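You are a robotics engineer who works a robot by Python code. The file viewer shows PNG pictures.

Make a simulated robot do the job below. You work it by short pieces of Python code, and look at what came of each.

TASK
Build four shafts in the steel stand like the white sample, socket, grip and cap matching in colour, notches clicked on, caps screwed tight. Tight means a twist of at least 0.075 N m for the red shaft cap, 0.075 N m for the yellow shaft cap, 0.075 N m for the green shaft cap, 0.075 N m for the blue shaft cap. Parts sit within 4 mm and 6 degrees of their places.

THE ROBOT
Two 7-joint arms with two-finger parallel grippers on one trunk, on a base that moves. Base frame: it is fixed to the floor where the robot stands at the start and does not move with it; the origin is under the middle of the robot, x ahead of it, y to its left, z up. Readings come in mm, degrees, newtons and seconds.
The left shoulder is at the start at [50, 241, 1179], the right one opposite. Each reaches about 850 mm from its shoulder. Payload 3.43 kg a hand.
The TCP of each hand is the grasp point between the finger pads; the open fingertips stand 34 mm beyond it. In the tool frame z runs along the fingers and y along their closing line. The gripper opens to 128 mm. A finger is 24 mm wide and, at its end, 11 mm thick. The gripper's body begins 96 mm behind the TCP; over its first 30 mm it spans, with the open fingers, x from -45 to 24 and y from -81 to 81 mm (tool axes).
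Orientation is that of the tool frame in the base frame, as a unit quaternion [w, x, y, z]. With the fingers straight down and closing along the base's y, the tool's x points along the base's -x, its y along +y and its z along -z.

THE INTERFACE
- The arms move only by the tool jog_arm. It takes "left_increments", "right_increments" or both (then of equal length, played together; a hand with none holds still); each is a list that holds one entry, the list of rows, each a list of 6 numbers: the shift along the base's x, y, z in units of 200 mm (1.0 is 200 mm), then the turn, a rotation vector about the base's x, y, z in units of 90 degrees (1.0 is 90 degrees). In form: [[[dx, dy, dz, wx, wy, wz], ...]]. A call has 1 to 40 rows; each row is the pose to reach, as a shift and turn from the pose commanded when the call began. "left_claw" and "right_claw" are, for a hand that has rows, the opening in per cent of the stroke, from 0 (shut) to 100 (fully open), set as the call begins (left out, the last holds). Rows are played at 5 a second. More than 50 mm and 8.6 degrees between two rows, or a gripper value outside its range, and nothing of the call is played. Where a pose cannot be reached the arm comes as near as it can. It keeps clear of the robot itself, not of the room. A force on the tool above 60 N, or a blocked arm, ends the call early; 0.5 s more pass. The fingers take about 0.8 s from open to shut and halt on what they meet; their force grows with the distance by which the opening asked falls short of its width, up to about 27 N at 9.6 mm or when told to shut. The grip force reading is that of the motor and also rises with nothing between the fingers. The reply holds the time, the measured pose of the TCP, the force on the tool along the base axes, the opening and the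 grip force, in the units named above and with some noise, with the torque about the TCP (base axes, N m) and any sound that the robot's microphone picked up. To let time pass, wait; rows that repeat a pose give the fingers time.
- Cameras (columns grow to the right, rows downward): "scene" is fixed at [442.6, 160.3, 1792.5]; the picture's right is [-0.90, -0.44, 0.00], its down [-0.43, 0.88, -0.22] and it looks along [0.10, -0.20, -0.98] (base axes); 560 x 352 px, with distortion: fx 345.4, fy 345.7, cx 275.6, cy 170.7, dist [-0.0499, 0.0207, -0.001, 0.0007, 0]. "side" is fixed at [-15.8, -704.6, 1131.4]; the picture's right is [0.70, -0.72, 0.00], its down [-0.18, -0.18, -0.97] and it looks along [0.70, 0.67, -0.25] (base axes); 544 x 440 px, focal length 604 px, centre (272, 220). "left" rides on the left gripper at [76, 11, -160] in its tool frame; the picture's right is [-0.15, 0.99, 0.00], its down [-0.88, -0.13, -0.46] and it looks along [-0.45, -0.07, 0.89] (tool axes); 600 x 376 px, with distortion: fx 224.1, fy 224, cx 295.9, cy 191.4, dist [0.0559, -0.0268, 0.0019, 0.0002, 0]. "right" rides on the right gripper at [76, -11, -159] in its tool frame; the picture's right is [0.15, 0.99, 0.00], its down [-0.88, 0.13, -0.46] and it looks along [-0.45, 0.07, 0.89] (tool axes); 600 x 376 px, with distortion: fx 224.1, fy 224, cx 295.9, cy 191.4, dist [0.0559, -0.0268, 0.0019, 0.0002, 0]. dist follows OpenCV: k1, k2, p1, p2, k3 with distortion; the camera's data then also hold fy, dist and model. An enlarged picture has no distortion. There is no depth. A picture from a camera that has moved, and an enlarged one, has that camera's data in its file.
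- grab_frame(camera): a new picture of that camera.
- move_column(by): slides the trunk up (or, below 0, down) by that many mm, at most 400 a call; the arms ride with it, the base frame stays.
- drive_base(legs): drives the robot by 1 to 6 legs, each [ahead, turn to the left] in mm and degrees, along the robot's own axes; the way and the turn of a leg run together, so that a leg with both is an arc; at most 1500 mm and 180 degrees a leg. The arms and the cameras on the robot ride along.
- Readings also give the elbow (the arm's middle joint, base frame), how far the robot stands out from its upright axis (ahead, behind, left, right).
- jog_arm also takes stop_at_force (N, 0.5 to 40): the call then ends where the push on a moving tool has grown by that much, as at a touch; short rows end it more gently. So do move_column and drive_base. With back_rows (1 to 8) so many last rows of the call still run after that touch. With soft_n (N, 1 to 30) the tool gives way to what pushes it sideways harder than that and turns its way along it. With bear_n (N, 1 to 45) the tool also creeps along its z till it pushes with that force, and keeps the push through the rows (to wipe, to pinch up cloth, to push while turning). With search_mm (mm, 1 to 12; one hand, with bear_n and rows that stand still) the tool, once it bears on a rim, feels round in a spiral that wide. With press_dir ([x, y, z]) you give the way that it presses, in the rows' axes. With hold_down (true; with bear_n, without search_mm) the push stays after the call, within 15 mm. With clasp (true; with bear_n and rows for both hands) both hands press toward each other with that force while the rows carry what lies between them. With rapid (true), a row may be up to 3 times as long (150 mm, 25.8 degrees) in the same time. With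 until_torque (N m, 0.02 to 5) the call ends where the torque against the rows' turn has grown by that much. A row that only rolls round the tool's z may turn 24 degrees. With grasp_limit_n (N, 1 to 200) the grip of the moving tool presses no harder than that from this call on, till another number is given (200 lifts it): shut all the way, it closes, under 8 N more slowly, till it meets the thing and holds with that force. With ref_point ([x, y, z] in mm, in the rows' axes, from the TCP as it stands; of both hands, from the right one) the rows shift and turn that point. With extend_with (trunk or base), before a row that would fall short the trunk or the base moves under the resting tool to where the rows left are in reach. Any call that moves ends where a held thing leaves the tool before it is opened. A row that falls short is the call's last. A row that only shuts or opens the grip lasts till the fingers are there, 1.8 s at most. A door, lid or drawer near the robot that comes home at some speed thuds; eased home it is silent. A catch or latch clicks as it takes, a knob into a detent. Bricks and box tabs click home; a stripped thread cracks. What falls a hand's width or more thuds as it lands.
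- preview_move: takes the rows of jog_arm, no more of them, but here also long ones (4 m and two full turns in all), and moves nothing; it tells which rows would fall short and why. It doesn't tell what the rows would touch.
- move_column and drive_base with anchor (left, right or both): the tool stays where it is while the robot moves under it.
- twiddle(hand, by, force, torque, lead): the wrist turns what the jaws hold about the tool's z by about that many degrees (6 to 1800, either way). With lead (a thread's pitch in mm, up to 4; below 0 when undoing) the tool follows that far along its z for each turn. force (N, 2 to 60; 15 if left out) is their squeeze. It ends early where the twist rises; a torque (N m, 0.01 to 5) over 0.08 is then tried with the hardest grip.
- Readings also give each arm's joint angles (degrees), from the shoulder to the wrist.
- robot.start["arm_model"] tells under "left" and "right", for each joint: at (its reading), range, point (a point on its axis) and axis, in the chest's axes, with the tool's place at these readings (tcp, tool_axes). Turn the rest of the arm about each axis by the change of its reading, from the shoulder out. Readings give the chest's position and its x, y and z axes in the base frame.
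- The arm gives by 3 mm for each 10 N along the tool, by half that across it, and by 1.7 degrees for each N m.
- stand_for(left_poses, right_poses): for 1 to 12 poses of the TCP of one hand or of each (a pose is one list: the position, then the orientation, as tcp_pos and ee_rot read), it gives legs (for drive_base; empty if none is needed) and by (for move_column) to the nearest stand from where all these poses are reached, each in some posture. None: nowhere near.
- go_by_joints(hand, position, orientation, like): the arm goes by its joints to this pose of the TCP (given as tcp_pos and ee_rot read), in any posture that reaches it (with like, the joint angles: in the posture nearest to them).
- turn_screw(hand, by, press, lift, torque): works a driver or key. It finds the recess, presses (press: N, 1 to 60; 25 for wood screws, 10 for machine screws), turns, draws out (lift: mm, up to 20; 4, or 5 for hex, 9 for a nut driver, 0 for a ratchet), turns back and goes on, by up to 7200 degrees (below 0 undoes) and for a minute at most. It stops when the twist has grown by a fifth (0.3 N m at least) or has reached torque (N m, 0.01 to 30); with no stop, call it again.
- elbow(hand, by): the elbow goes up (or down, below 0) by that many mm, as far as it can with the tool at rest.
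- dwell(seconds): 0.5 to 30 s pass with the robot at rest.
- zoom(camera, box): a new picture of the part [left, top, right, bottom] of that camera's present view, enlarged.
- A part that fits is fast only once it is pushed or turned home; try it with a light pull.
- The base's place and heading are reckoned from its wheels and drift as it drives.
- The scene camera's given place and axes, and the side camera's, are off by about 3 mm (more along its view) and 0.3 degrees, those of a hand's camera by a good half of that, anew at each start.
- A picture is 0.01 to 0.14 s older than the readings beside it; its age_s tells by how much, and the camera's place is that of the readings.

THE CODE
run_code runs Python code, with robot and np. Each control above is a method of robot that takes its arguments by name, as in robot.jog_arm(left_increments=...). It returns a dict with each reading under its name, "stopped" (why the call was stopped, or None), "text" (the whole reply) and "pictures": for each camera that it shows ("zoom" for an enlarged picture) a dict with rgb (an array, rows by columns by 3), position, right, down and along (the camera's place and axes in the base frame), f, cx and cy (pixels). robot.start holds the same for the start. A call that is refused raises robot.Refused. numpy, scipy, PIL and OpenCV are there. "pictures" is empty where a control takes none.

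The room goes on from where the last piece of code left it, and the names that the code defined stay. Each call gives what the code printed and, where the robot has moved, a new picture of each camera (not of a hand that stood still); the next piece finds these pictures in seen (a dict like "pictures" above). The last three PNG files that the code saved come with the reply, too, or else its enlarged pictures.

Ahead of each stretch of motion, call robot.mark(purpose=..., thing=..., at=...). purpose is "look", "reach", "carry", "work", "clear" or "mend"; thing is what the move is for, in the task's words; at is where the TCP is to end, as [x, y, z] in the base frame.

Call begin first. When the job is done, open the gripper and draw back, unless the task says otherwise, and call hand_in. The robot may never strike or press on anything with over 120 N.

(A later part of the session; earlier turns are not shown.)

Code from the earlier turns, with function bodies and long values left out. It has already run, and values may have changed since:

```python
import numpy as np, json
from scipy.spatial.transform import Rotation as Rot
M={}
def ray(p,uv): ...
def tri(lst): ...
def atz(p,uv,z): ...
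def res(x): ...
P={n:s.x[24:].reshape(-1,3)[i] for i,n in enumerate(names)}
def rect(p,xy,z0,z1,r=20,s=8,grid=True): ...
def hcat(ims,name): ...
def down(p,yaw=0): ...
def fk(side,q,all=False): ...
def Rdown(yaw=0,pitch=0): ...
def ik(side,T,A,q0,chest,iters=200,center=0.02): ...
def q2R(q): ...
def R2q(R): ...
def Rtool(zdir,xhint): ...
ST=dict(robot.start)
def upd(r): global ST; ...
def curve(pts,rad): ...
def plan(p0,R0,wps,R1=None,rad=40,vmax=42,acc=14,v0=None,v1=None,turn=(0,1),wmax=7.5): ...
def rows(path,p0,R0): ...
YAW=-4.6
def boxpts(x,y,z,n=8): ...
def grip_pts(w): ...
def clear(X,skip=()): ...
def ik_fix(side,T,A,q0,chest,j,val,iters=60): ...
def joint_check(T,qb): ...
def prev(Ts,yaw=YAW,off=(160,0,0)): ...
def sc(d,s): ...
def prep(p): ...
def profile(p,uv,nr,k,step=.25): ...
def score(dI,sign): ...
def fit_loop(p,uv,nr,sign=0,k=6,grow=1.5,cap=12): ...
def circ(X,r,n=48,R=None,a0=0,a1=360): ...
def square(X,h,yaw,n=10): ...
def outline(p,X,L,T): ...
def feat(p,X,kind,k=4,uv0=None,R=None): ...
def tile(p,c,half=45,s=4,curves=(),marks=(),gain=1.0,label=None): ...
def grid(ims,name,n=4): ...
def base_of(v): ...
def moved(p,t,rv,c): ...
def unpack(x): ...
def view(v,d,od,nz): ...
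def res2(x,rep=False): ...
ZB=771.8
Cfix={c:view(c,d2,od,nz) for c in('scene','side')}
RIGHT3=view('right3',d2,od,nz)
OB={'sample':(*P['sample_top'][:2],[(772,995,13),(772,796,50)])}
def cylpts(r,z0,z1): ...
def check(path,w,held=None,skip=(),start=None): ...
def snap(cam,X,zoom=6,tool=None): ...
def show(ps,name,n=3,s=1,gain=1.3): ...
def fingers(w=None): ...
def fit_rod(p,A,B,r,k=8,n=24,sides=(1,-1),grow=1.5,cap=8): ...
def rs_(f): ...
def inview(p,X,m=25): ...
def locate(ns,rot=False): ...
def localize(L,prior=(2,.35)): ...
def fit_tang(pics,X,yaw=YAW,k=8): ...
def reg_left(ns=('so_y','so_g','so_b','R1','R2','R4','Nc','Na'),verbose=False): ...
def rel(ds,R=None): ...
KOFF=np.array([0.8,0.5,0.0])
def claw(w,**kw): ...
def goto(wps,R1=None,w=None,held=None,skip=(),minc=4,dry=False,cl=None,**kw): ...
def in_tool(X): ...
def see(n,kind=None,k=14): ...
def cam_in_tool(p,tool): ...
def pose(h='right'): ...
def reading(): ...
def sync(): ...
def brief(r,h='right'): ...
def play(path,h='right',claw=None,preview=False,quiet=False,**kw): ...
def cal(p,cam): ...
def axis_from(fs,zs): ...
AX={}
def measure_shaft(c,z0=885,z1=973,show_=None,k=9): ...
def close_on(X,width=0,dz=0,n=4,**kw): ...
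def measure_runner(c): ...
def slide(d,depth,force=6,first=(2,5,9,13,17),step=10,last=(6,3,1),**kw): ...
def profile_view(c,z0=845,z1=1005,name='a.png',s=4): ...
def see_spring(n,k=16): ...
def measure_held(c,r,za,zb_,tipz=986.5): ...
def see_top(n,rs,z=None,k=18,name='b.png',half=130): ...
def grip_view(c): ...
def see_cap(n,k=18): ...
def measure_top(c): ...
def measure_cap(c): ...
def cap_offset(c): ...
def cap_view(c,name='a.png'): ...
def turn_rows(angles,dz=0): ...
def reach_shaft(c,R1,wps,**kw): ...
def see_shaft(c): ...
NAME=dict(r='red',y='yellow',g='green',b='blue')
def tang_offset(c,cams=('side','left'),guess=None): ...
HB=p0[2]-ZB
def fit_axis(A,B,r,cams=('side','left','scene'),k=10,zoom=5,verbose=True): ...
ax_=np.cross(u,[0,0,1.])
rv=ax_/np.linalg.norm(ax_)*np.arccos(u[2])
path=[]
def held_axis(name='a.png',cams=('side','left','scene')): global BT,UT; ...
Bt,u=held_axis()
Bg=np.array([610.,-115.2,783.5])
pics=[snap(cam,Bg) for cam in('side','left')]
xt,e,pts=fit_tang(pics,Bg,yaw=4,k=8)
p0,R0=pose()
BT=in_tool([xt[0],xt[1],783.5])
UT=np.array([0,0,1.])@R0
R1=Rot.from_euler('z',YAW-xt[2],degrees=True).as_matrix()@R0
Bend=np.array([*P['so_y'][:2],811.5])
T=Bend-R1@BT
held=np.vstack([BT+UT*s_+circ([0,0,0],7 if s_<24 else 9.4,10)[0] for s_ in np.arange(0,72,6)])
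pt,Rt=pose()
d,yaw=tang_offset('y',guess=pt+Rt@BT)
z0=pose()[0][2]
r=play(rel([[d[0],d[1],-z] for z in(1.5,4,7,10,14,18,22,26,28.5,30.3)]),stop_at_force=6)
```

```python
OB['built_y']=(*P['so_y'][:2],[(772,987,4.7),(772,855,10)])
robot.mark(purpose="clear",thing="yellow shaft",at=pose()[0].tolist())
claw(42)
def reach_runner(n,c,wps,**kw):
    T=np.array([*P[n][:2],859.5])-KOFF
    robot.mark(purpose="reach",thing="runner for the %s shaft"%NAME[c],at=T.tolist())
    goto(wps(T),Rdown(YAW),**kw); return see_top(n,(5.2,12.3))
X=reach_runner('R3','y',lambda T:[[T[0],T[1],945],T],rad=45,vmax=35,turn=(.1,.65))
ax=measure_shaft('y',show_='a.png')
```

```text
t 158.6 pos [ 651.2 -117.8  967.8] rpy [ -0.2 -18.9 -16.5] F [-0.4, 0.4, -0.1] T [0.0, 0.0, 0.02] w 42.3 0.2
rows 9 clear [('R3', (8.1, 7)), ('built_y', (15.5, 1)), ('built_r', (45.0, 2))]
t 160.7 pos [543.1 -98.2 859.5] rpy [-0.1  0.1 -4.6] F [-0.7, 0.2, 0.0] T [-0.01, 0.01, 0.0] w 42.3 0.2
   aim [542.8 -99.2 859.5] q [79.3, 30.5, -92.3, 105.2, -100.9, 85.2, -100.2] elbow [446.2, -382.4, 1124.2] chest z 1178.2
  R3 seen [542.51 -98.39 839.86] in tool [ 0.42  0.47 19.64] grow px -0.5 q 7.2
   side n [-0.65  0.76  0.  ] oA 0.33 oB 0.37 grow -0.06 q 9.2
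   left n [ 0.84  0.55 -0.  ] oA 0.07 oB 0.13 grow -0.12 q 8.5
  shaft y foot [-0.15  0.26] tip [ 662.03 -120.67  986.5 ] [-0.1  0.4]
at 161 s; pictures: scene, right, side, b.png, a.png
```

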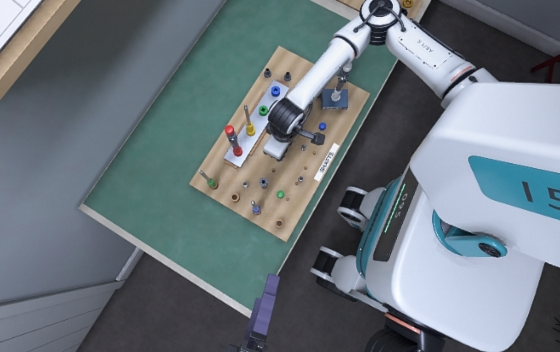

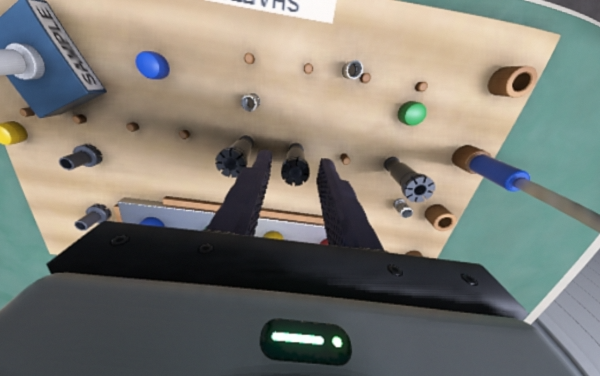

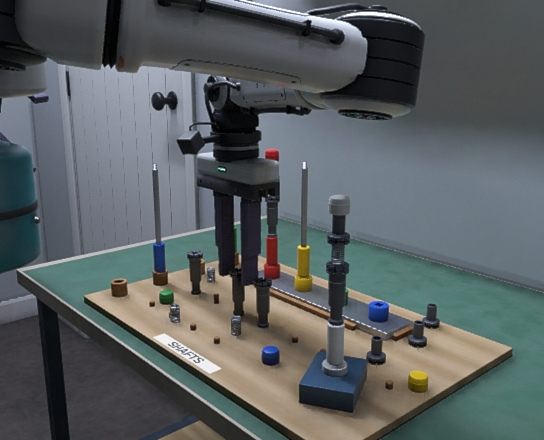

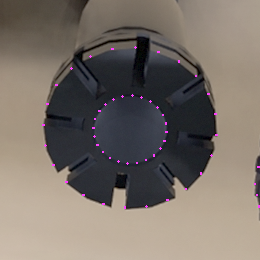

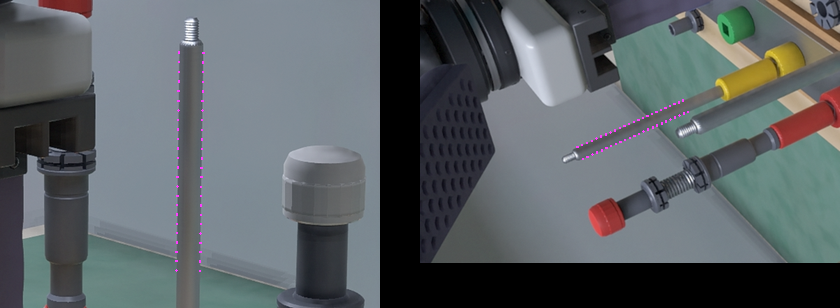

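```python
def carry_runner(n,c,X):
    global HB
    r=close_on(X); assert 21<r['right_gripper_width']<26
    p0,R0=pose(); HB=p0[2]-ZB; del OB[n]
    held=np.vstack([cylpts(12.4,HB-68,HB-60),cylpts(9.3,HB-60,HB)])
    T=np.array([*AX[c][1,:2],986.5+4+HB])-[1.2,.2,0]; v=np.r_[(T-p0)[:2],0]; v/=np.linalg.norm(v)
    robot.mark(purpose="carry",thing="runner for the %s shaft"%NAME[c],at=T.tolist())
    return p0,T,v,held
p0,T,v,held=carry_runner('R3','y',X)
goto([[p0[0],p0[1],965],T-62*v+[0,0,16],T-8*v+[0,0,10],T],Rdown(YAW),held=held,rad=[55,40,10],minc=3.5,v0=6)
ra=measure_runner('y')
```

```text
t 162.1 pos [541.6 -97.  860.2] rpy [-0.1  0.1 -4.6] F [-0.1, 0.1, -0.5] T [-0.02, 0.01, 0.04] w 23.1 27.3
rows 13 clear [('built_y', (4.8, 12)), ('R4', (20.7, 0))]
t 165.2 pos [ 661.2 -120.4 1077.7] rpy [-0.1  0.1 -4.6] F [0.8, -0.6, 0.4] T [0.0, -0.01, 0.0] w 23.1 27.2
   aim [ 660.8 -120.9 1078.4] q [104.2, 21.5, -87.6, 71.6, -79.8, 101.6, -124.2] elbow [462.5, -337.8, 1250.4] chest z 1178.6
   side n [-0.65  0.76  0.  ] oA -1.29 oB -1.27 grow 0.07 q 10.7 | n [-0.65  0.76  0.  ] oA -1.23 oB -1.15 grow -0.04 q 10.4
   left n [ 0.84  0.55 -0.  ] oA -0.02 oB 0.02 grow -0.06 q 10.3 | n [ 0.84  0.55 -0.  ] oA 0.05 oB 0.10 grow -0.21 q 10.0
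  runner bottom [ 662.16 -121.86  990.24] crown [ 662.18 -121.51 1054.24] tip-bottom [-0.13  1.19 -3.74]
at 165 s; pictures: scene, right, side, a.png
```

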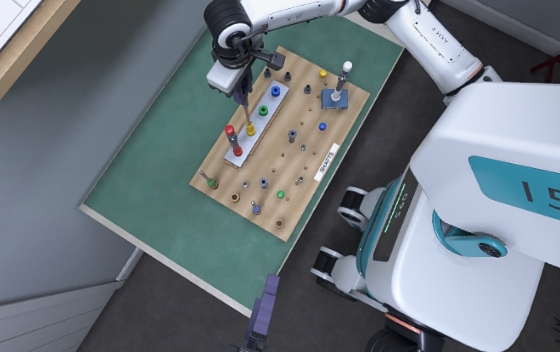

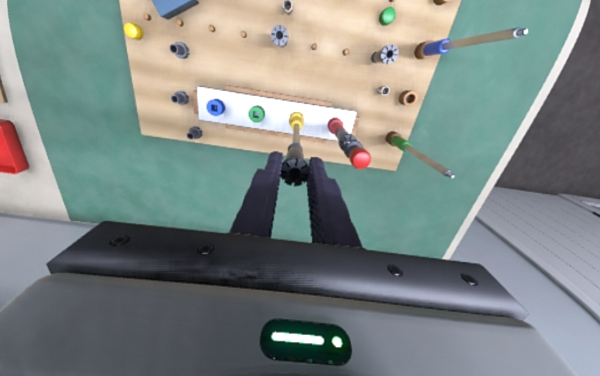

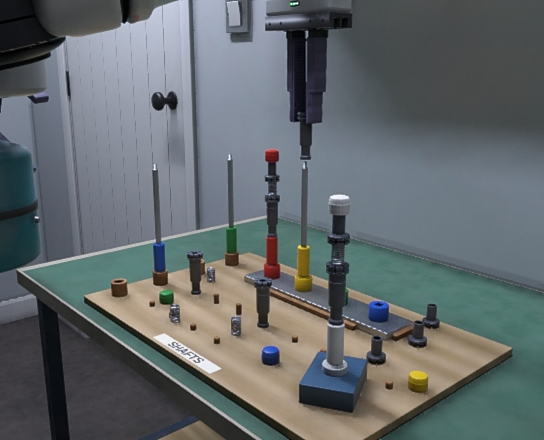

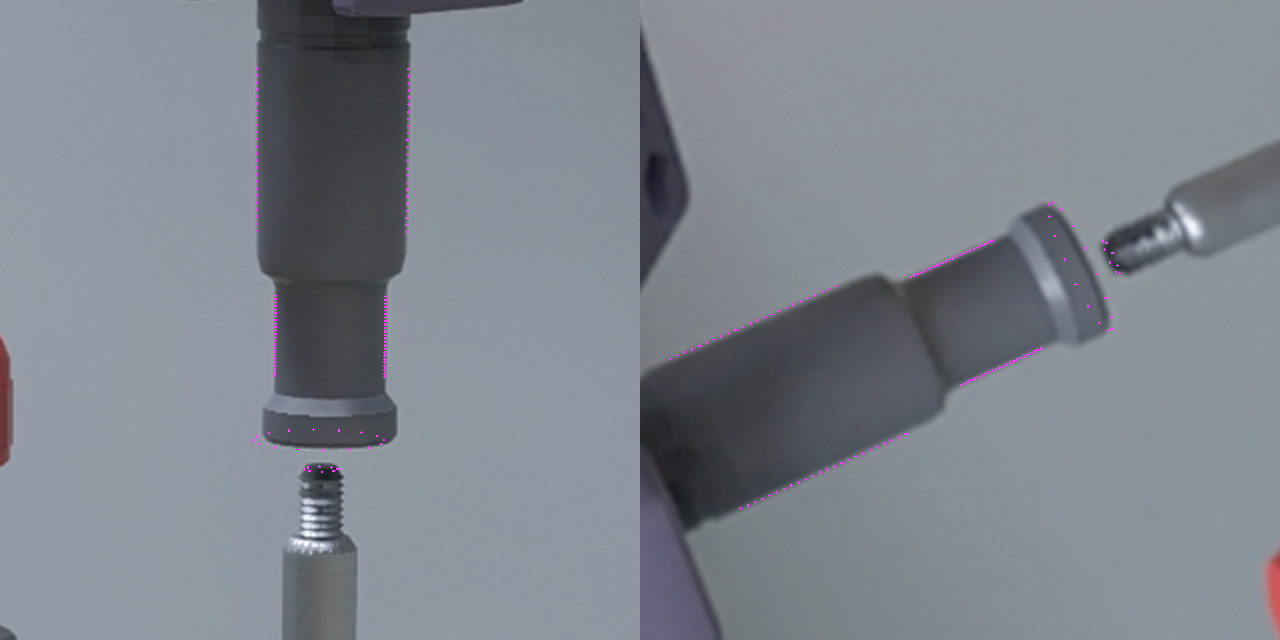

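```python
def seat_runner(c,d,depth):
    z0=pose()[0][2]
    robot.mark(purpose="carry",thing="runner for the %s shaft"%NAME[c],at=(pose()[0]+[d[0],d[1],-depth]).tolist())
    r=slide(d,depth+.7,first=(1.5,4,8,12,17)); print('down',z0-r['right_tcp_pos'][2])
    assert z0-r['right_tcp_pos'][2]>depth-3.5
    OB['built_'+c]=(*P['so_'+c][:2],[(772,987,4.7),(772,923,12.4)])
    robot.mark(purpose="clear",thing="runner on the %s shaft"%NAME[c],at=pose()[0].tolist())
    claw(38)
seat_runner('y',(AX['y'][1]-ra[0])[:2],136)
p0,R0=pose(); T=np.array([*P['Smid'][:2],816.5])-KOFF
robot.mark(purpose="reach",thing="spring for the yellow shaft",at=T.tolist())
goto([p0+R0@[50,0,0],[T[0],T[1],915],T],Rdown(YAW),rad=[20,40],vmax=38)
X=see_spring('Smid')
profile_view('y',845,1000,'b.png',s=3)
```

```text
t 171.6 pos [ 660.2 -119.3  941.8] rpy [-0.1  0.1 -4.6] F [0.2, -0.2, 1.1] T [-0.03, 0.0, -0.01] w 23.1 27.0
down 136.38422358072398
t 172.4 pos [ 660.2 -119.3  941.8] rpy [-0.1 -0.  -4.6] F [0.4, 0.5, -0.1] T [-0.02, -0.02, -0.03] w 38.6 0.1
rows 10 clear [('built_y', (5.4, 0)), ('Smid', (11.8, 8)), ('R4', (22.4, 6)), ('built_r', (40.3, 2))]
t 174.8 pos [ 493.5 -146.1  817.1] rpy [ 0.1  0.3 -4.6] F [-0.2, 0.4, -0.7] T [-0.02, 0.0, -0.01] w 38.6 0.1
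   aim [ 494.6 -145.7  816.5] q [81.0, 40.3, -103.8, 116.8, -105.2, 75.8, -96.3] elbow [420.2, -430.9, 1132.0] chest z 1174.9
   n [-0.05  1.    0.  ] oA 0.64 oB 0.66 grow 0.22 q 11.1
  Smid seen [ 494.27 -144.64  795.3 ] in tool [-0.03  1.2  21.41] q 9.9
at 175 s; pictures: scene, right, side, a.png, b.png
```

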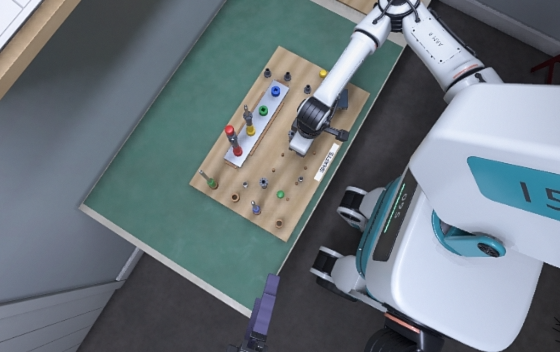

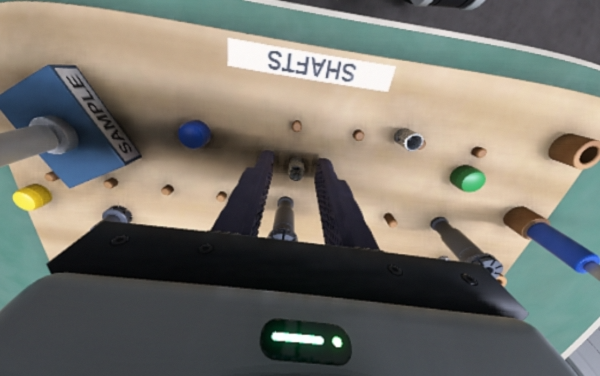

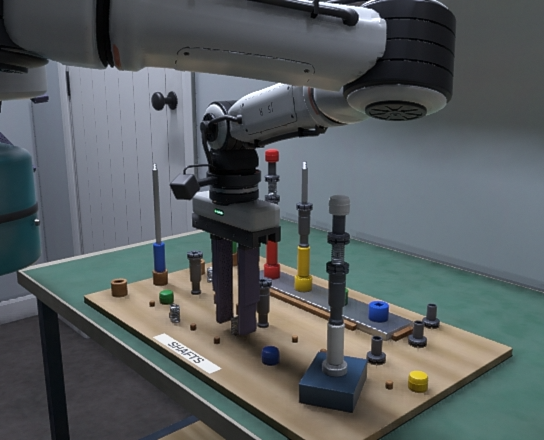

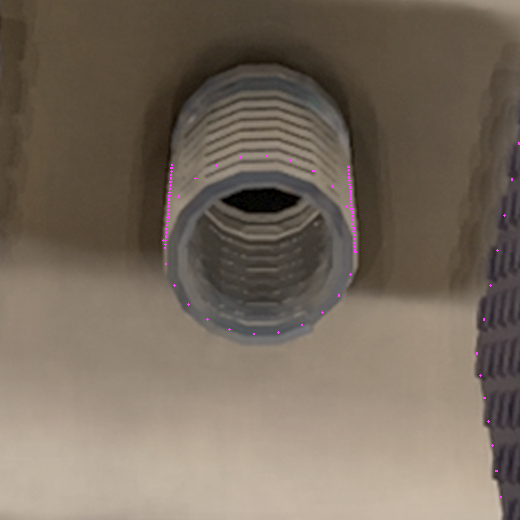

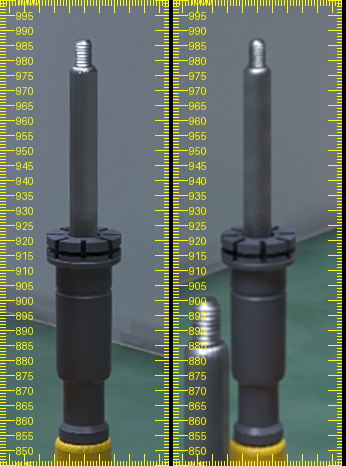

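```python
def carry_small(n,c,X,kind,width,lo,hi,held_fn):
    global HB
    r=close_on(X,width=width); assert lo<r['right_gripper_width']<hi
    p0,R0=pose(); HB=p0[2]-ZB; del OB[n]
    T=np.array([*AX[c][1,:2],986.5+4+HB])-[1.2,0,0]; v=np.r_[(T-p0)[:2],0]; v/=np.linalg.norm(v)
    robot.mark(purpose="carry",thing=kind,at=T.tolist())
    return p0,T,v,held_fn()
H_spring=lambda: cylpts(7,HB-24,HB)
H_notch=lambda: np.vstack([cylpts(6.8,HB-31,HB-8),cylpts(12,HB-8,HB)])
H_cap=lambda: cylpts(11,HB-18,HB)
ax=measure_shaft('y',z0=930)
p0,T,v,held=carry_small('Smid','y',X,"spring for the yellow shaft",8,10,16,H_spring)
goto([[p0[0],p0[1],930],T-66*v+[0,0,16],T-8*v+[0,0,11],T],Rdown(YAW),held=held,rad=[60,40,10],minc=3.5,v0=8)
d=measure_held('y',6.85,1,6)
```

```text
side n [-0.65  0.76  0.  ] oA 0.22 oB 0.21 grow -0.06 q 9.6
   left n [ 0.84  0.55 -0.  ] oA 0.02 oB 0.01 grow -0.13 q 9.3
  shaft y foot [-0.12  0.23] tip [ 662.02 -120.89  986.5 ] [-0.11  0.18]
t 175.7 pos [ 494.4 -145.3  817. ] rpy [ 0.1  0.3 -4.6] F [-0.7, -0.3, 0.4] T [-0.03, -0.01, 0.0] w 13.7 16.1
rows 13 clear [('built_y', (3.6, 12)), ('R4', (20.8, 0))]
t 178.8 pos [ 660.4 -121.5 1036.8] rpy [ 0.1  0.  -4.5] F [0.5, -0.9, 0.4] T [-0.02, 0.02, 0.01] w 13.7 16.9
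   aim [ 660.8 -120.9 1035.5] q [100.7, 23.1, -89.5, 75.0, -81.6, 97.1, -123.1] elbow [466.0, -345.4, 1231.2] chest z 1177.7
   side n [-0.65  0.76  0.  ] oA -1.22 oB -1.38 grow -0.11 q 9.5
   left n [ 0.84  0.54 -0.  ] oA 0.79 oB 0.79 grow -0.21 q 9.9
  bottom [ 662.49 -121.69  990.95] shaft [ 661.95 -120.93  975.  ] shaft-bottom [-0.54  0.75]
at 179 s; pictures: scene, right, side, a.png
```

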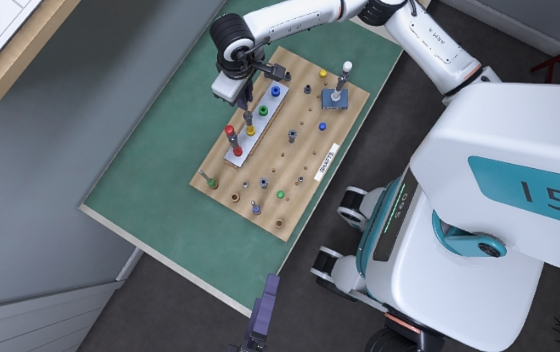

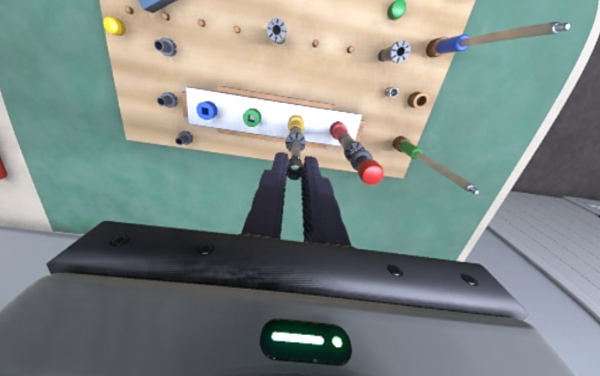

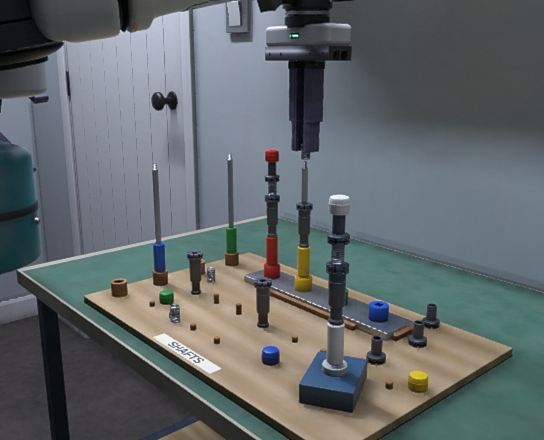

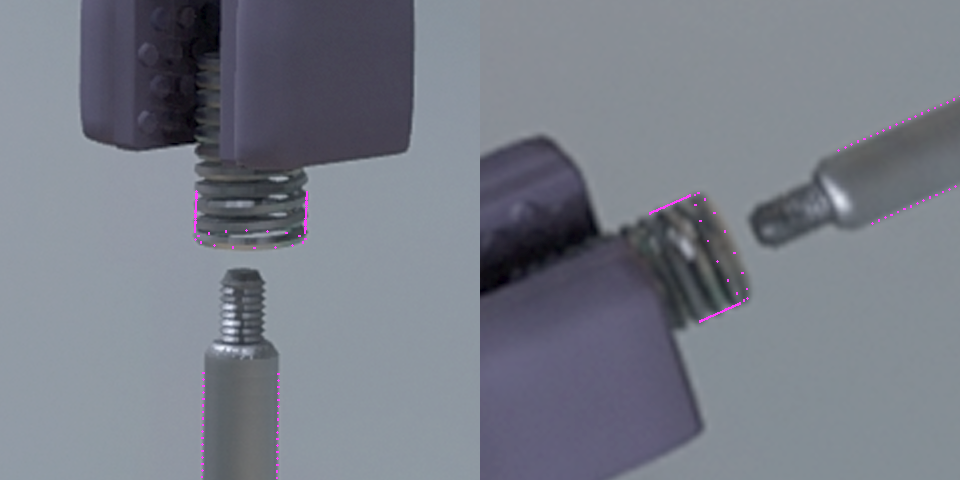

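```python
sc0=dict(M['scene'],**{k:Cfix['scene'][k] for k in('position','right','down','along')}); sd0=dict(M['side'],**{k:Cfix['side'][k] for k in('position','right','down','along')})
print('batten corner',tri([(sc0,(620,272)),(sd0,(1260+659,250+896))]).round(1))
for k,t in enumerate(np.linspace(0,1,9)): OB['plate%d'%k]=(*(P['st_nr'][:2]+(P['st_fr']-P['st_nr'])[:2]*t+[0,4]),[(772,783.7,4)])
def seat_spring(c,d,depth=68):
    z0=pose()[0][2]
    robot.mark(purpose="carry",thing="spring for the %s shaft"%NAME[c],at=(pose()[0]+[d[0],d[1],-depth]).tolist())
    r=slide(d,depth+.5,force=5,first=(1.5,4,8,12,17)); print('down',z0-r['right_tcp_pos'][2])
    assert z0-r['right_tcp_pos'][2]>depth-3.5
    OB['built_'+c]=(*P['so_'+c][:2],[(772,987,4.7),(772,923,12.4),(772,947,7)])
    robot.mark(purpose="clear",thing="spring on the %s shaft"%NAME[c],at=pose()[0].tolist())
seat_spring('y',d); claw(28)
p0,R0=pose(); T=np.array([*P['Nb'][:2],817.8])-KOFF
robot.mark(purpose="reach",thing="notch for the yellow shaft",at=T.tolist())
goto([p0+R0@[40,0,0],[T[0],T[1],895],T],Rdown(-10),rad=[16,40],vmax=40,turn=(.2,.7),minc=3)
X=see_top('Nb',(5.1,6.7))
profile_view('y',900,1000,'a.png',s=3)
```

```text
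batten corner [ 626.5 -314.3  779.4]
t 182.5 pos [ 661.7 -120.5  968.1] rpy [ 0.   0.  -4.5] F [0.2, -1.0, 2.3] T [-0.03, 0.0, 0.02] w 13.7 16.1
down 67.86276051805442
t 183.7 pos [ 660.7 -120.7  966.2] rpy [ 0.   0.  -4.5] F [-0.1, -0.1, -0.5] T [-0.01, 0.0, 0.0] w 28.9 0.1
rows 12 clear [('Nb', (3.3, 11)), ('built_y', (7.0, 0)), ('so_b', (60.0, 7))]
t 186.6 pos [ 640.7 -338.   816. ] rpy [ -0.1  -0.4 -10.1] F [-0.1, 0.9, 0.3] T [-0.01, -0.01, 0.0] w 28.9 0.1
   aim [ 639.5 -339.5  817.8] q [81.6, 51.0, -99.8, 81.5, -93.2, 73.0, -138.5] elbow [385.1, -468.6, 1141.8] chest z 1175.6
  Nb seen [ 639.52 -339.37  802.83] in tool [ 0.36 -0.47 14.34] grow px 0.4 q 6.5
at 187 s; pictures: scene, right, side, b.png, a.png
```

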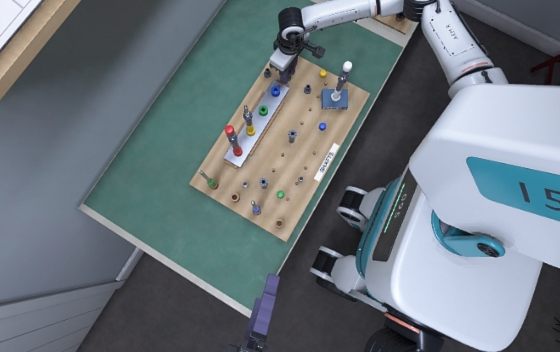

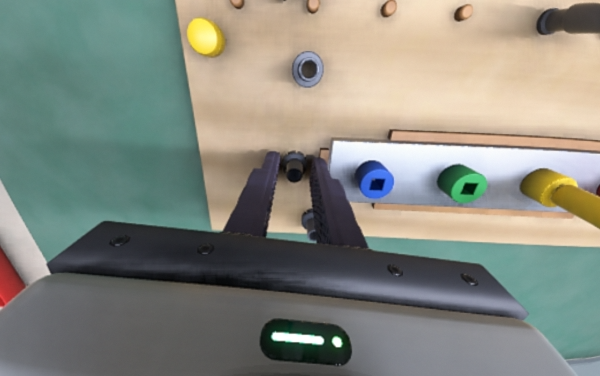

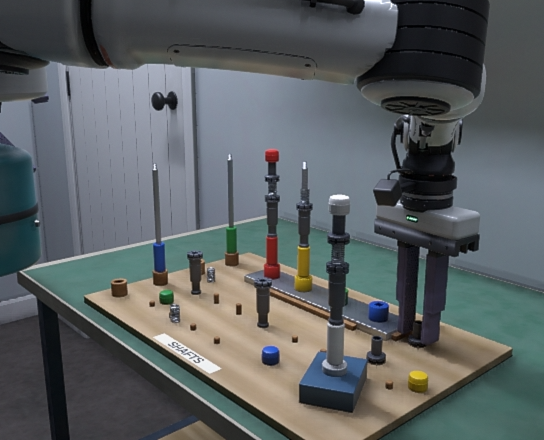

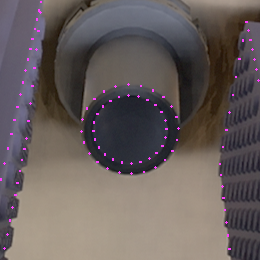

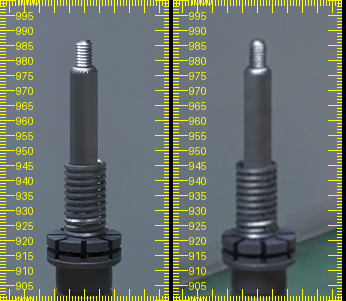

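```python
p0,T,v,held=carry_small('Nb','y',X,"notch for the yellow shaft",0,10,16,H_notch)
goto([[p0[0],p0[1],915],T-66*v+[0,0,16],T-8*v+[0,0,11],T],Rdown(YAW),held=held,rad=[60,40,10],minc=3.5,v0=8,turn=(.25,.8))
d=measure_held('y',11.85,1,7)
```

```text
t 187.9 pos [ 640.8 -338.3  816. ] rpy [ -0.1  -0.4 -10.2] F [-1.2, 0.7, -0.6] T [0.01, -0.03, -0.01] w 13.0 26.2
rows 14 clear [('built_y', (6.9, 13)), ('plate2', (13.7, 0)), ('plate4', (23.0, 2)), ('sample', (42.6, 3))]
t 191.2 pos [ 659.9 -120.9 1035.9] rpy [ 0.  -0.1 -4.5] F [0.4, -0.8, 0.1] T [0.0, -0.01, -0.02] w 13.0 26.9
   aim [ 660.8 -120.9 1035.5] q [101.3, 23.3, -90.4, 75.5, -81.1, 96.5, -123.0] elbow [461.1, -347.2, 1234.2] chest z 1178.4
   side n [-0.65  0.76  0.  ] oA -0.57 oB -0.59 grow 0.02 q 8.4
   left n [ 0.84  0.54 -0.  ] oA -1.11 oB -1.11 grow -0.24 q 9.4
  bottom [ 660.47 -122.12  990.65] shaft [ 661.95 -120.94  975.  ] shaft-bottom [1.48 1.18]
at 191 s; pictures: scene, right, side, a.png
```

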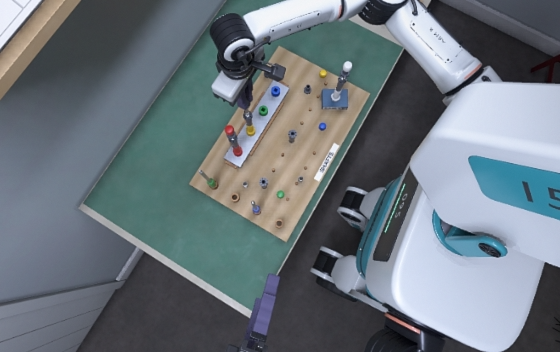

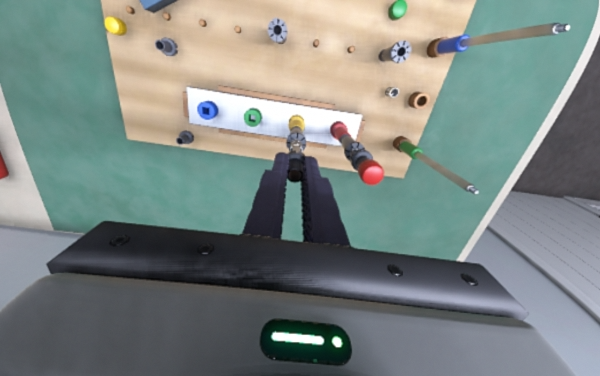

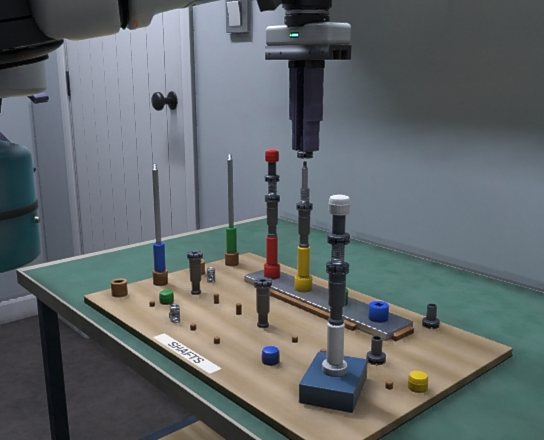

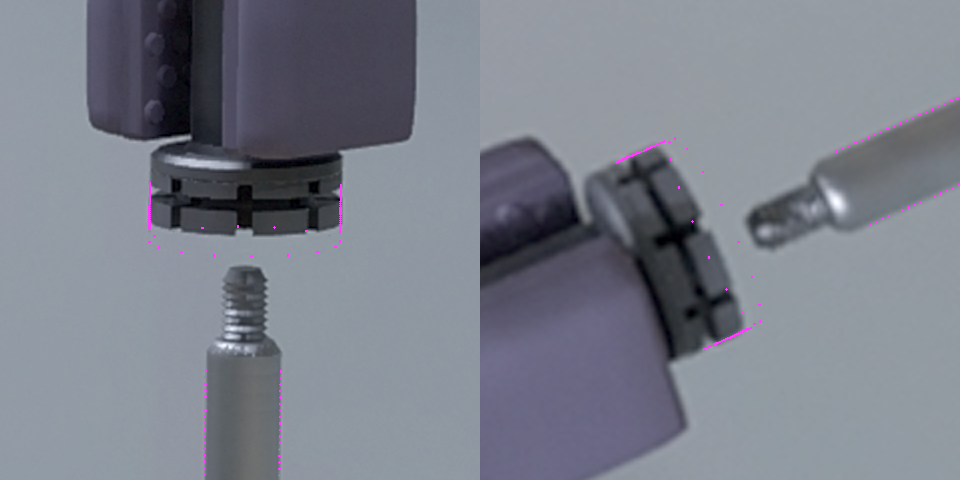

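```python
def seat_notch(c,d,depth):
    z0=pose()[0][2]
    robot.mark(purpose="carry",thing="notch for the %s shaft"%NAME[c],at=(pose()[0]+[d[0],d[1],-depth+1.5]).tolist())
    r=slide(d,depth,force=7,first=(1,3.5,7,11,15,19),last=(8,5,3,1.5)); print('down',z0-r['right_tcp_pos'][2])
    profile_view(c,915,1000,'a.png',s=5); return r
def pull_test(c):
    g0=grip_view(c)
    robot.mark(purpose="work",thing="notch on the %s shaft, light pull"%NAME[c],at=(pose()[0]+[0,0,3]).tolist())
    r=play(rel([[0,0,2.2],[0,0,4.2],[0,0,4.2]]))
    g1=grip_view(c); hcat([g0[0],g1[0],g0[1],g1[1]],'b.png')
r=seat_notch('y',d,48.3)
if 'snap' in r['text']: pull_test('y')
```

```text
t 194.3 pos [ 661.1 -120.4  991.3] rpy [ 0.  -0.2 -4.5] F [0.2, -0.1, 3.5] T [-0.04, 0.01, 0.03] w 13.0 27.0
   ! heard: snap
down 44.3140961050683
t 195.0 pos [ 661.4 -120.4  991.1] rpy [ 0.  -0.1 -4.5] F [0.1, 0.0, -1.0] T [-0.02, -0.03, 0.0] w 13.0 26.7
at 195 s; pictures: scene, right, side, a.png, b.png
```

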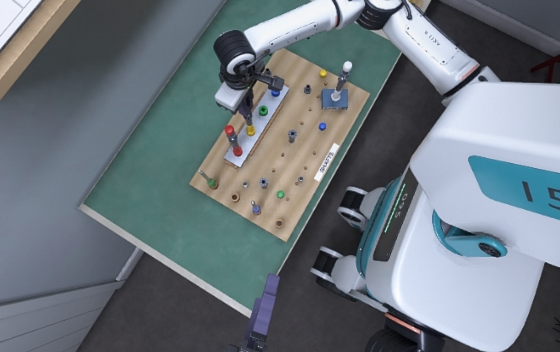

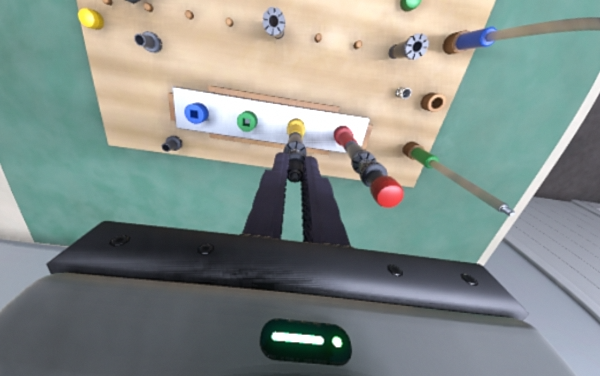

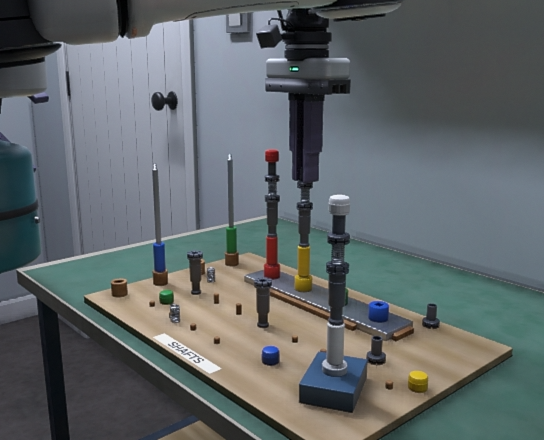

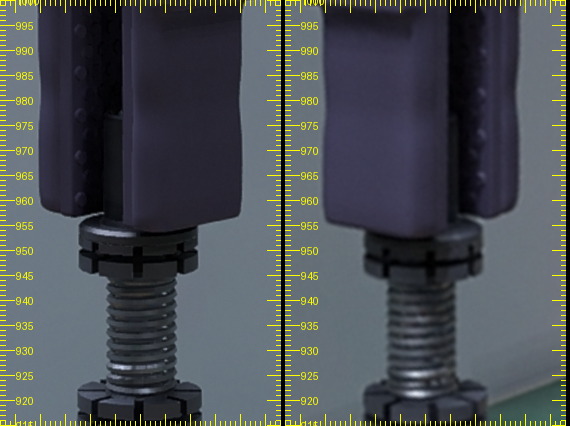

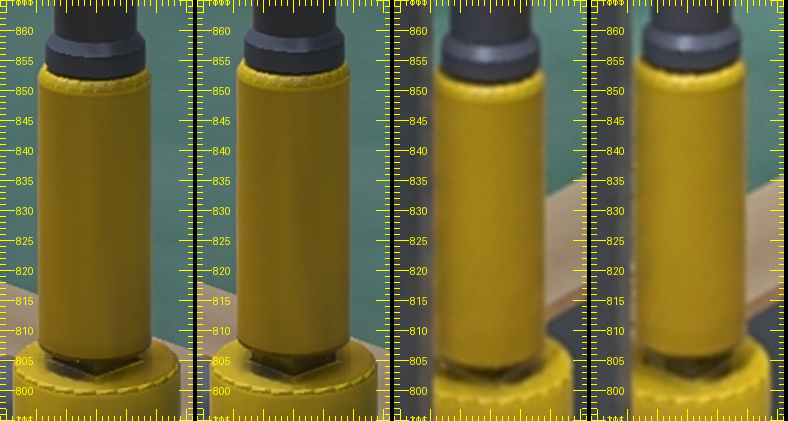

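```python
def release_notch(c,w=40):
    robot.mark(purpose="work",thing="notch on the %s shaft"%NAME[c],at=(pose()[0]+[0,0,-2]).tolist())
    r=play(rel([[0,0,-1.6],[0,0,-3]]))
    OB['built_'+c]=(*P['so_'+c][:2],[(772,987,4.7),(772,955,12.4),(772,977,7)])
    robot.mark(purpose="clear",thing="notch on the %s shaft"%NAME[c],at=pose()[0].tolist())
    claw(w)
release_notch('y')
def arm_check(path,q0=None,q3s=(-88,-95)):
    """least gap between forearm/elbow/wrist and the tall things, for likely elbow postures"""
    out=[]
    for q3 in q3s:
        q=np.array(q0 or ST['right_joint angles'],float); best=(1e9,)
        for i,(p,R) in enumerate(path):
            q,e=ik_fix('right',p,R,q,np.array([126.5,0,1178.]),2,q3,iters=25); _,_,pts,_=fk('right',q,True); pts=pts+[126.5,0,1178.]
            for nm,a,b,r_ in(('upper',pts[1],pts[3],60),('fore',pts[3],pts[5],55)):
                S=np.linspace(a,b,16)
                for n,(x,y,cs) in OB.items():
                    top=max(c_[1] for c_ in cs)
                    if top<900: continue
                    dd=np.hypot(np.hypot(S[:,0]-x,S[:,1]-y),np.maximum(S[:,2]-top,0)).min()-r_-12
                    if dd<best[0]: best=(round(dd),n,nm,i,q.round().tolist())
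        out.append(best)
    return out
p0,R0=pose(); T=np.array([*P['cap_y'][:2],809.5])-KOFF
wps=[p0+R0@[44,0,0],[610,-330,960],[T[0]+22,T[1]-2,925],[T[0],T[1],880],T]
path=goto(wps,Rdown(0),rad=[20,60,30,20],dry=True); print(arm_check(path))
```

```text
t 195.6 pos [ 661.  -120.   990.3] rpy [ 0.  -0.2 -4.5] F [-0.3, 0.3, 1.3] T [-0.03, -0.02, 0.02] w 13.0 26.9
t 196.6 pos [ 662.5 -118.6  988.2] rpy [ 0.3 -0.1 -4.5] F [-0.4, -0.1, 0.3] T [-0.01, -0.03, -0.02] w 40.0 0.1
rows 15 clear [('built_y', (6.2, 0)), ('cap_y', (8.5, 13)), ('sample', (22.4, 12))]
every row is in reach
[(40, 'sample', 'fore', 14, [68.0, 71.0, -88.0, 101.0, -101.0, 73.0, -149.0]), (40, 'sample', 'fore', 14, [74.0, 71.0, -95.0, 101.0, -99.0, 71.0, -149.0])]
at 197 s; pictures: scene, right, side
```

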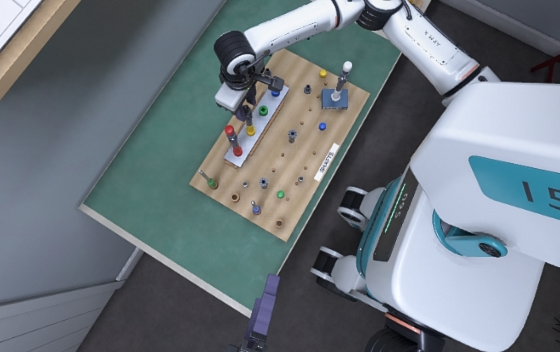

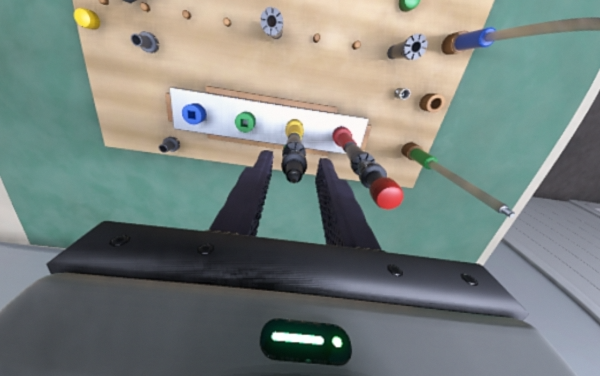

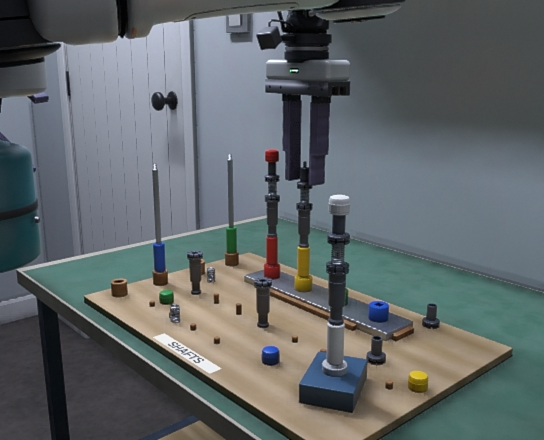

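```python
for k,uv in enumerate([(843,259),(796,336),(749,414),(701,494)]): x=atz(sc0,uv,779); OB['peg%d'%k]=(x[0],x[1],[(772,780.5,4.5)]); print(x.round(1))
for k,uv in enumerate([(716,125),(842,145),(965,163),(1086,182)]): x=atz(RIGHT3,np.array(uv)/.7,777); OB['pegn%d'%k]=(x[0],x[1],[(772,780.5,4.5)]); print(x.round(1))
OB['pegR2']=(*P['R2'][:2],[(772,792,4.5)]); OB['pegR3']=(*P['R3'][:2],[(772,792,4.5)])
robot.mark(purpose="reach",thing="yellow cap",at=T.tolist())
goto(wps,Rdown(0),rad=[20,60,30,20],vmax=38)
X=see_cap('cap_y'); ax=measure_top('y')
```

```text
[ 520.9 -373.2  779. ]
[ 525.5 -321.2  779. ]
[ 529.7 -269.7  779. ]
[ 533.9 -217.8  779. ]
[ 459.4 -147.1  777. ]
[464.2 -92.2 777. ]
[468.3 -37.7 777. ]
[473.   16.8 777. ]
rows 16 clear [('built_y', (6.2, 0)), ('peg0', (6.3, 14)), ('cap_y', (8.5, 14)), ('sample', (21.9, 13))]
t 200.3 pos [ 542.5 -399.4  809.4] rpy [-0.1  0.1 -0.3] F [0.3, 0.2, 0.1] T [-0.02, -0.01, -0.01] w 40.0 0.1
   aim [ 542.7 -397.8  809.5] q [78.0, 70.8, -100.2, 100.2, -98.1, 69.7, -148.6] elbow [291.9, -527.5, 1154.5] chest z 1182.2
  cap_y seen [ 541.66 -395.91  779.3 ] in tool [ 0.92  2.45 30.16] grow px -0.3 q 12.1
   side n [-0.65  0.76  0.  ] oA 0.36 oB 0.36 grow 0.07 q 10.4
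   left n [ 0.84  0.55 -0.  ] oA -0.10 oB -0.09 grow 0.00 q 10.0
  tip [ 661.83 -120.8   986.5 ] [-0.27  0.24]
at 200 s; pictures: scene, right, side, b.png
```

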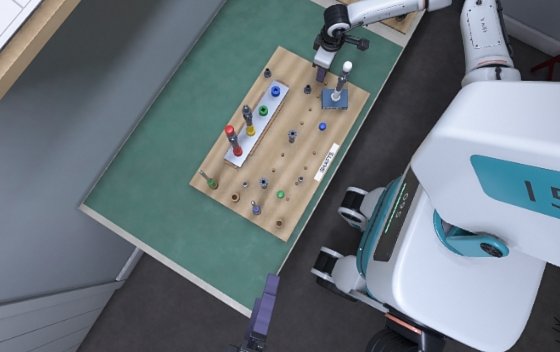

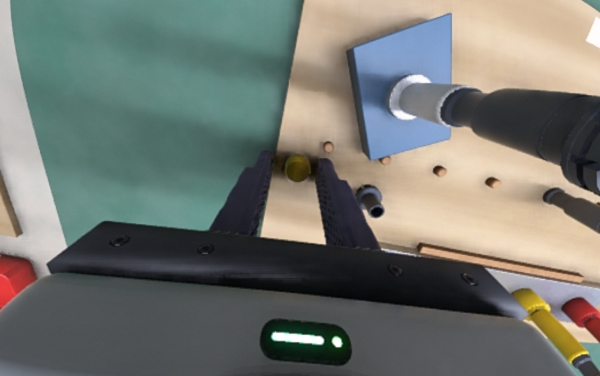

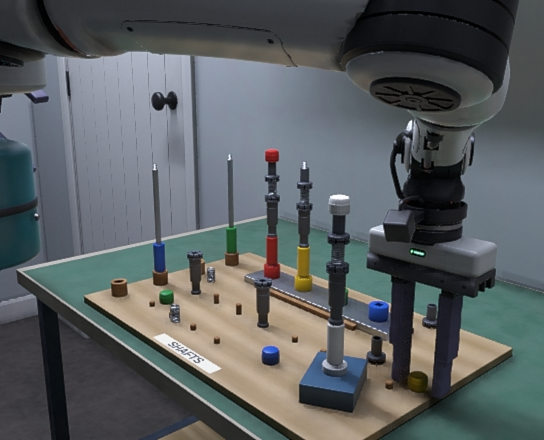

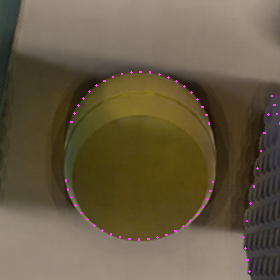

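```python
p0,T,v,held=carry_small('cap_y','y',X,"yellow cap",0,18,24,H_cap)
X=see_cap('cap_y')
goto([[p0[0],p0[1],875],[p0[0]+40,p0[1]+12,950],T-70*v+[0,0,16],T-8*v+[0,0,11],T],Rdown(YAW),held=held,rad=[30,50,40,10],minc=3.5,v0=8,turn=(.35,.8))
d=cap_offset('y')
```

```text
t 201.2 pos [ 541.1 -397.2  809.9] rpy [-0.1  0.1 -0.3] F [-0.2, 0.5, -0.4] T [-0.02, 0.04, 0.02] w 21.0 26.9
  cap_y seen [ 541.15 -396.35  779.3 ] in tool [ 0.3   0.04 30.32] grow px 0.6 q 12.6
rows 16 clear [('peg0', (4.3, 0)), ('built_y', (5.9, 15)), ('sample', (21.8, 2))]
t 204.8 pos [ 661.7 -119.5 1027.2] rpy [ 0.2  0.1 -4.4] F [0.6, 1.0, -0.5] T [0.0, 0.02, 0.03] w 21.0 27.1
   aim [ 660.6 -120.8 1028.3] q [100.4, 23.2, -90.9, 75.3, -81.3, 95.4, -123.3] elbow [462.8, -343.8, 1231.4] chest z 1180.1
   side cap -0.19 tube -0.61 contrast 84 q 10.7
   left cap 0.04 tube 0.00 contrast 111 q 10.4
  cap [ 661.63 -120.48  990.61] shaft [ 661.84 -120.86  966.  ] d [ 0.21 -0.38]
at 205 s; pictures: scene, right, side, b.png
```

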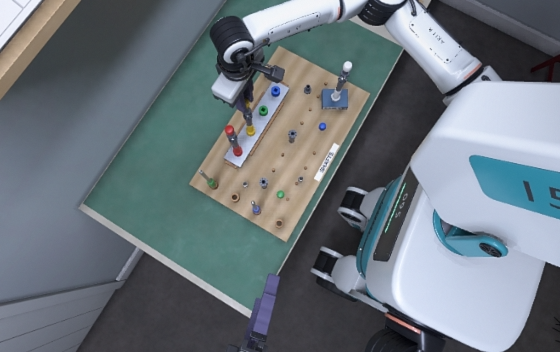

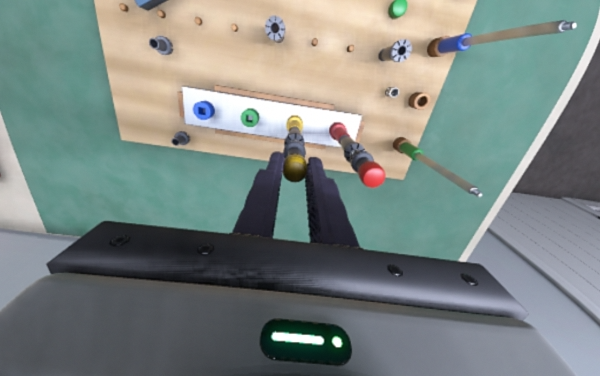

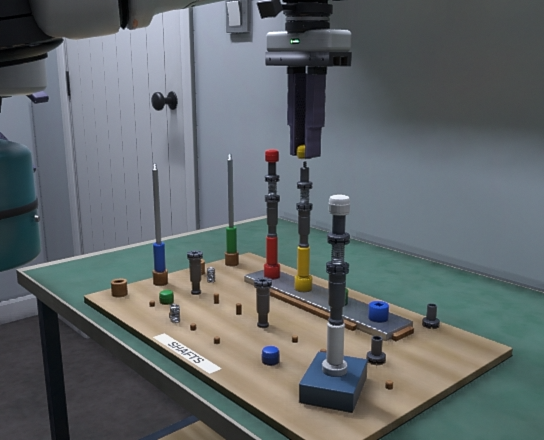

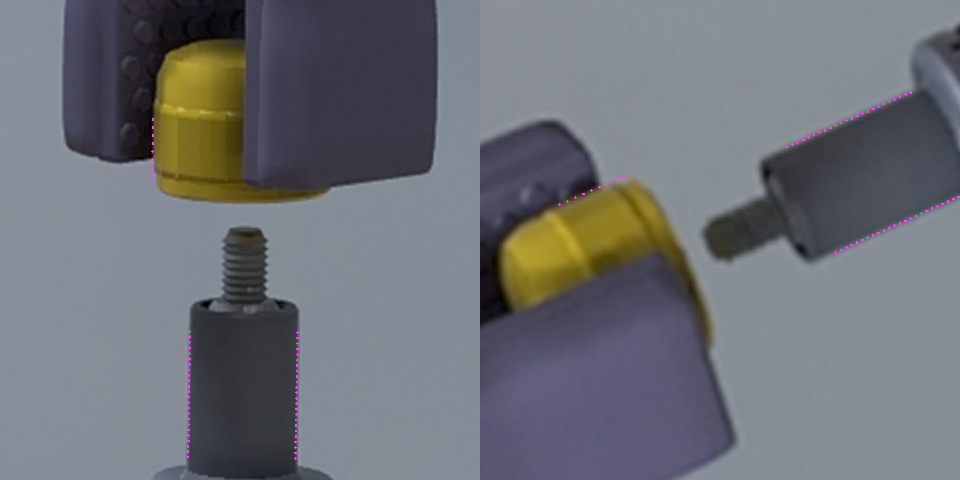

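```python
def set_cap(c,d):
    z0=pose()[0][2]
    robot.mark(purpose="carry",thing=NAME[c]+" cap",at=(pose()[0]+[d[0],d[1],-10.5]).tolist())
    r=play(rel([[d[0],d[1],-z] for z in(.7,2.5,4.5,6.5,8,9.5,11,12.5,14,15.5,16.5)]),stop_at_force=3.5)
    dn=z0-r['right_tcp_pos'][2]; print('down',dn); cap_view(c,'b.png'); return dn,r
def screw(c):
    robot.mark(purpose="work",thing=NAME[c]+" cap",at=(pose()[0]+[0,0,-3]).tolist())
    r=upd(robot.twiddle(hand='right',by=1800,force=15,torque=0.11,lead=1.0)); sync(); brief(r); print(r['right_joint angles'])
    cap_view(c); return r
dn,r=set_cap('y',d)
if 8.5<dn<13 and r['stopped']: r=screw('y')
```

```text
t 207.2 pos [ 660.9 -122.6 1018.6] rpy [ 0.3  0.1 -4.4] F [0.1, -0.3, 1.3] T [0.0, -0.03, 0.03] w 21.0 27.0
   ! stopped in row 10 (right hand): the force on the tool changed by as much as was asked; the commanded pose now lies on the row's line, as far along as the tool got
down 9.325760675694823
t 271.4 pos [ 660.7 -119.2 1016.7] rpy [   0.     0.  -140.5] F [0.2, -0.1, 0.6] T [-0.02, 0.04, -0.04] w 34.3 0.1
   ! fingers rolled: 1087.0 | strokes: 8 | stopped: the twist at the wrist rose to the torque asked for
[93.5, 23.1, -82.1, 76.1, -89.1, 99.8, 13.7]
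at 271 s; pictures: scene, right, side, b.png, a.png
```

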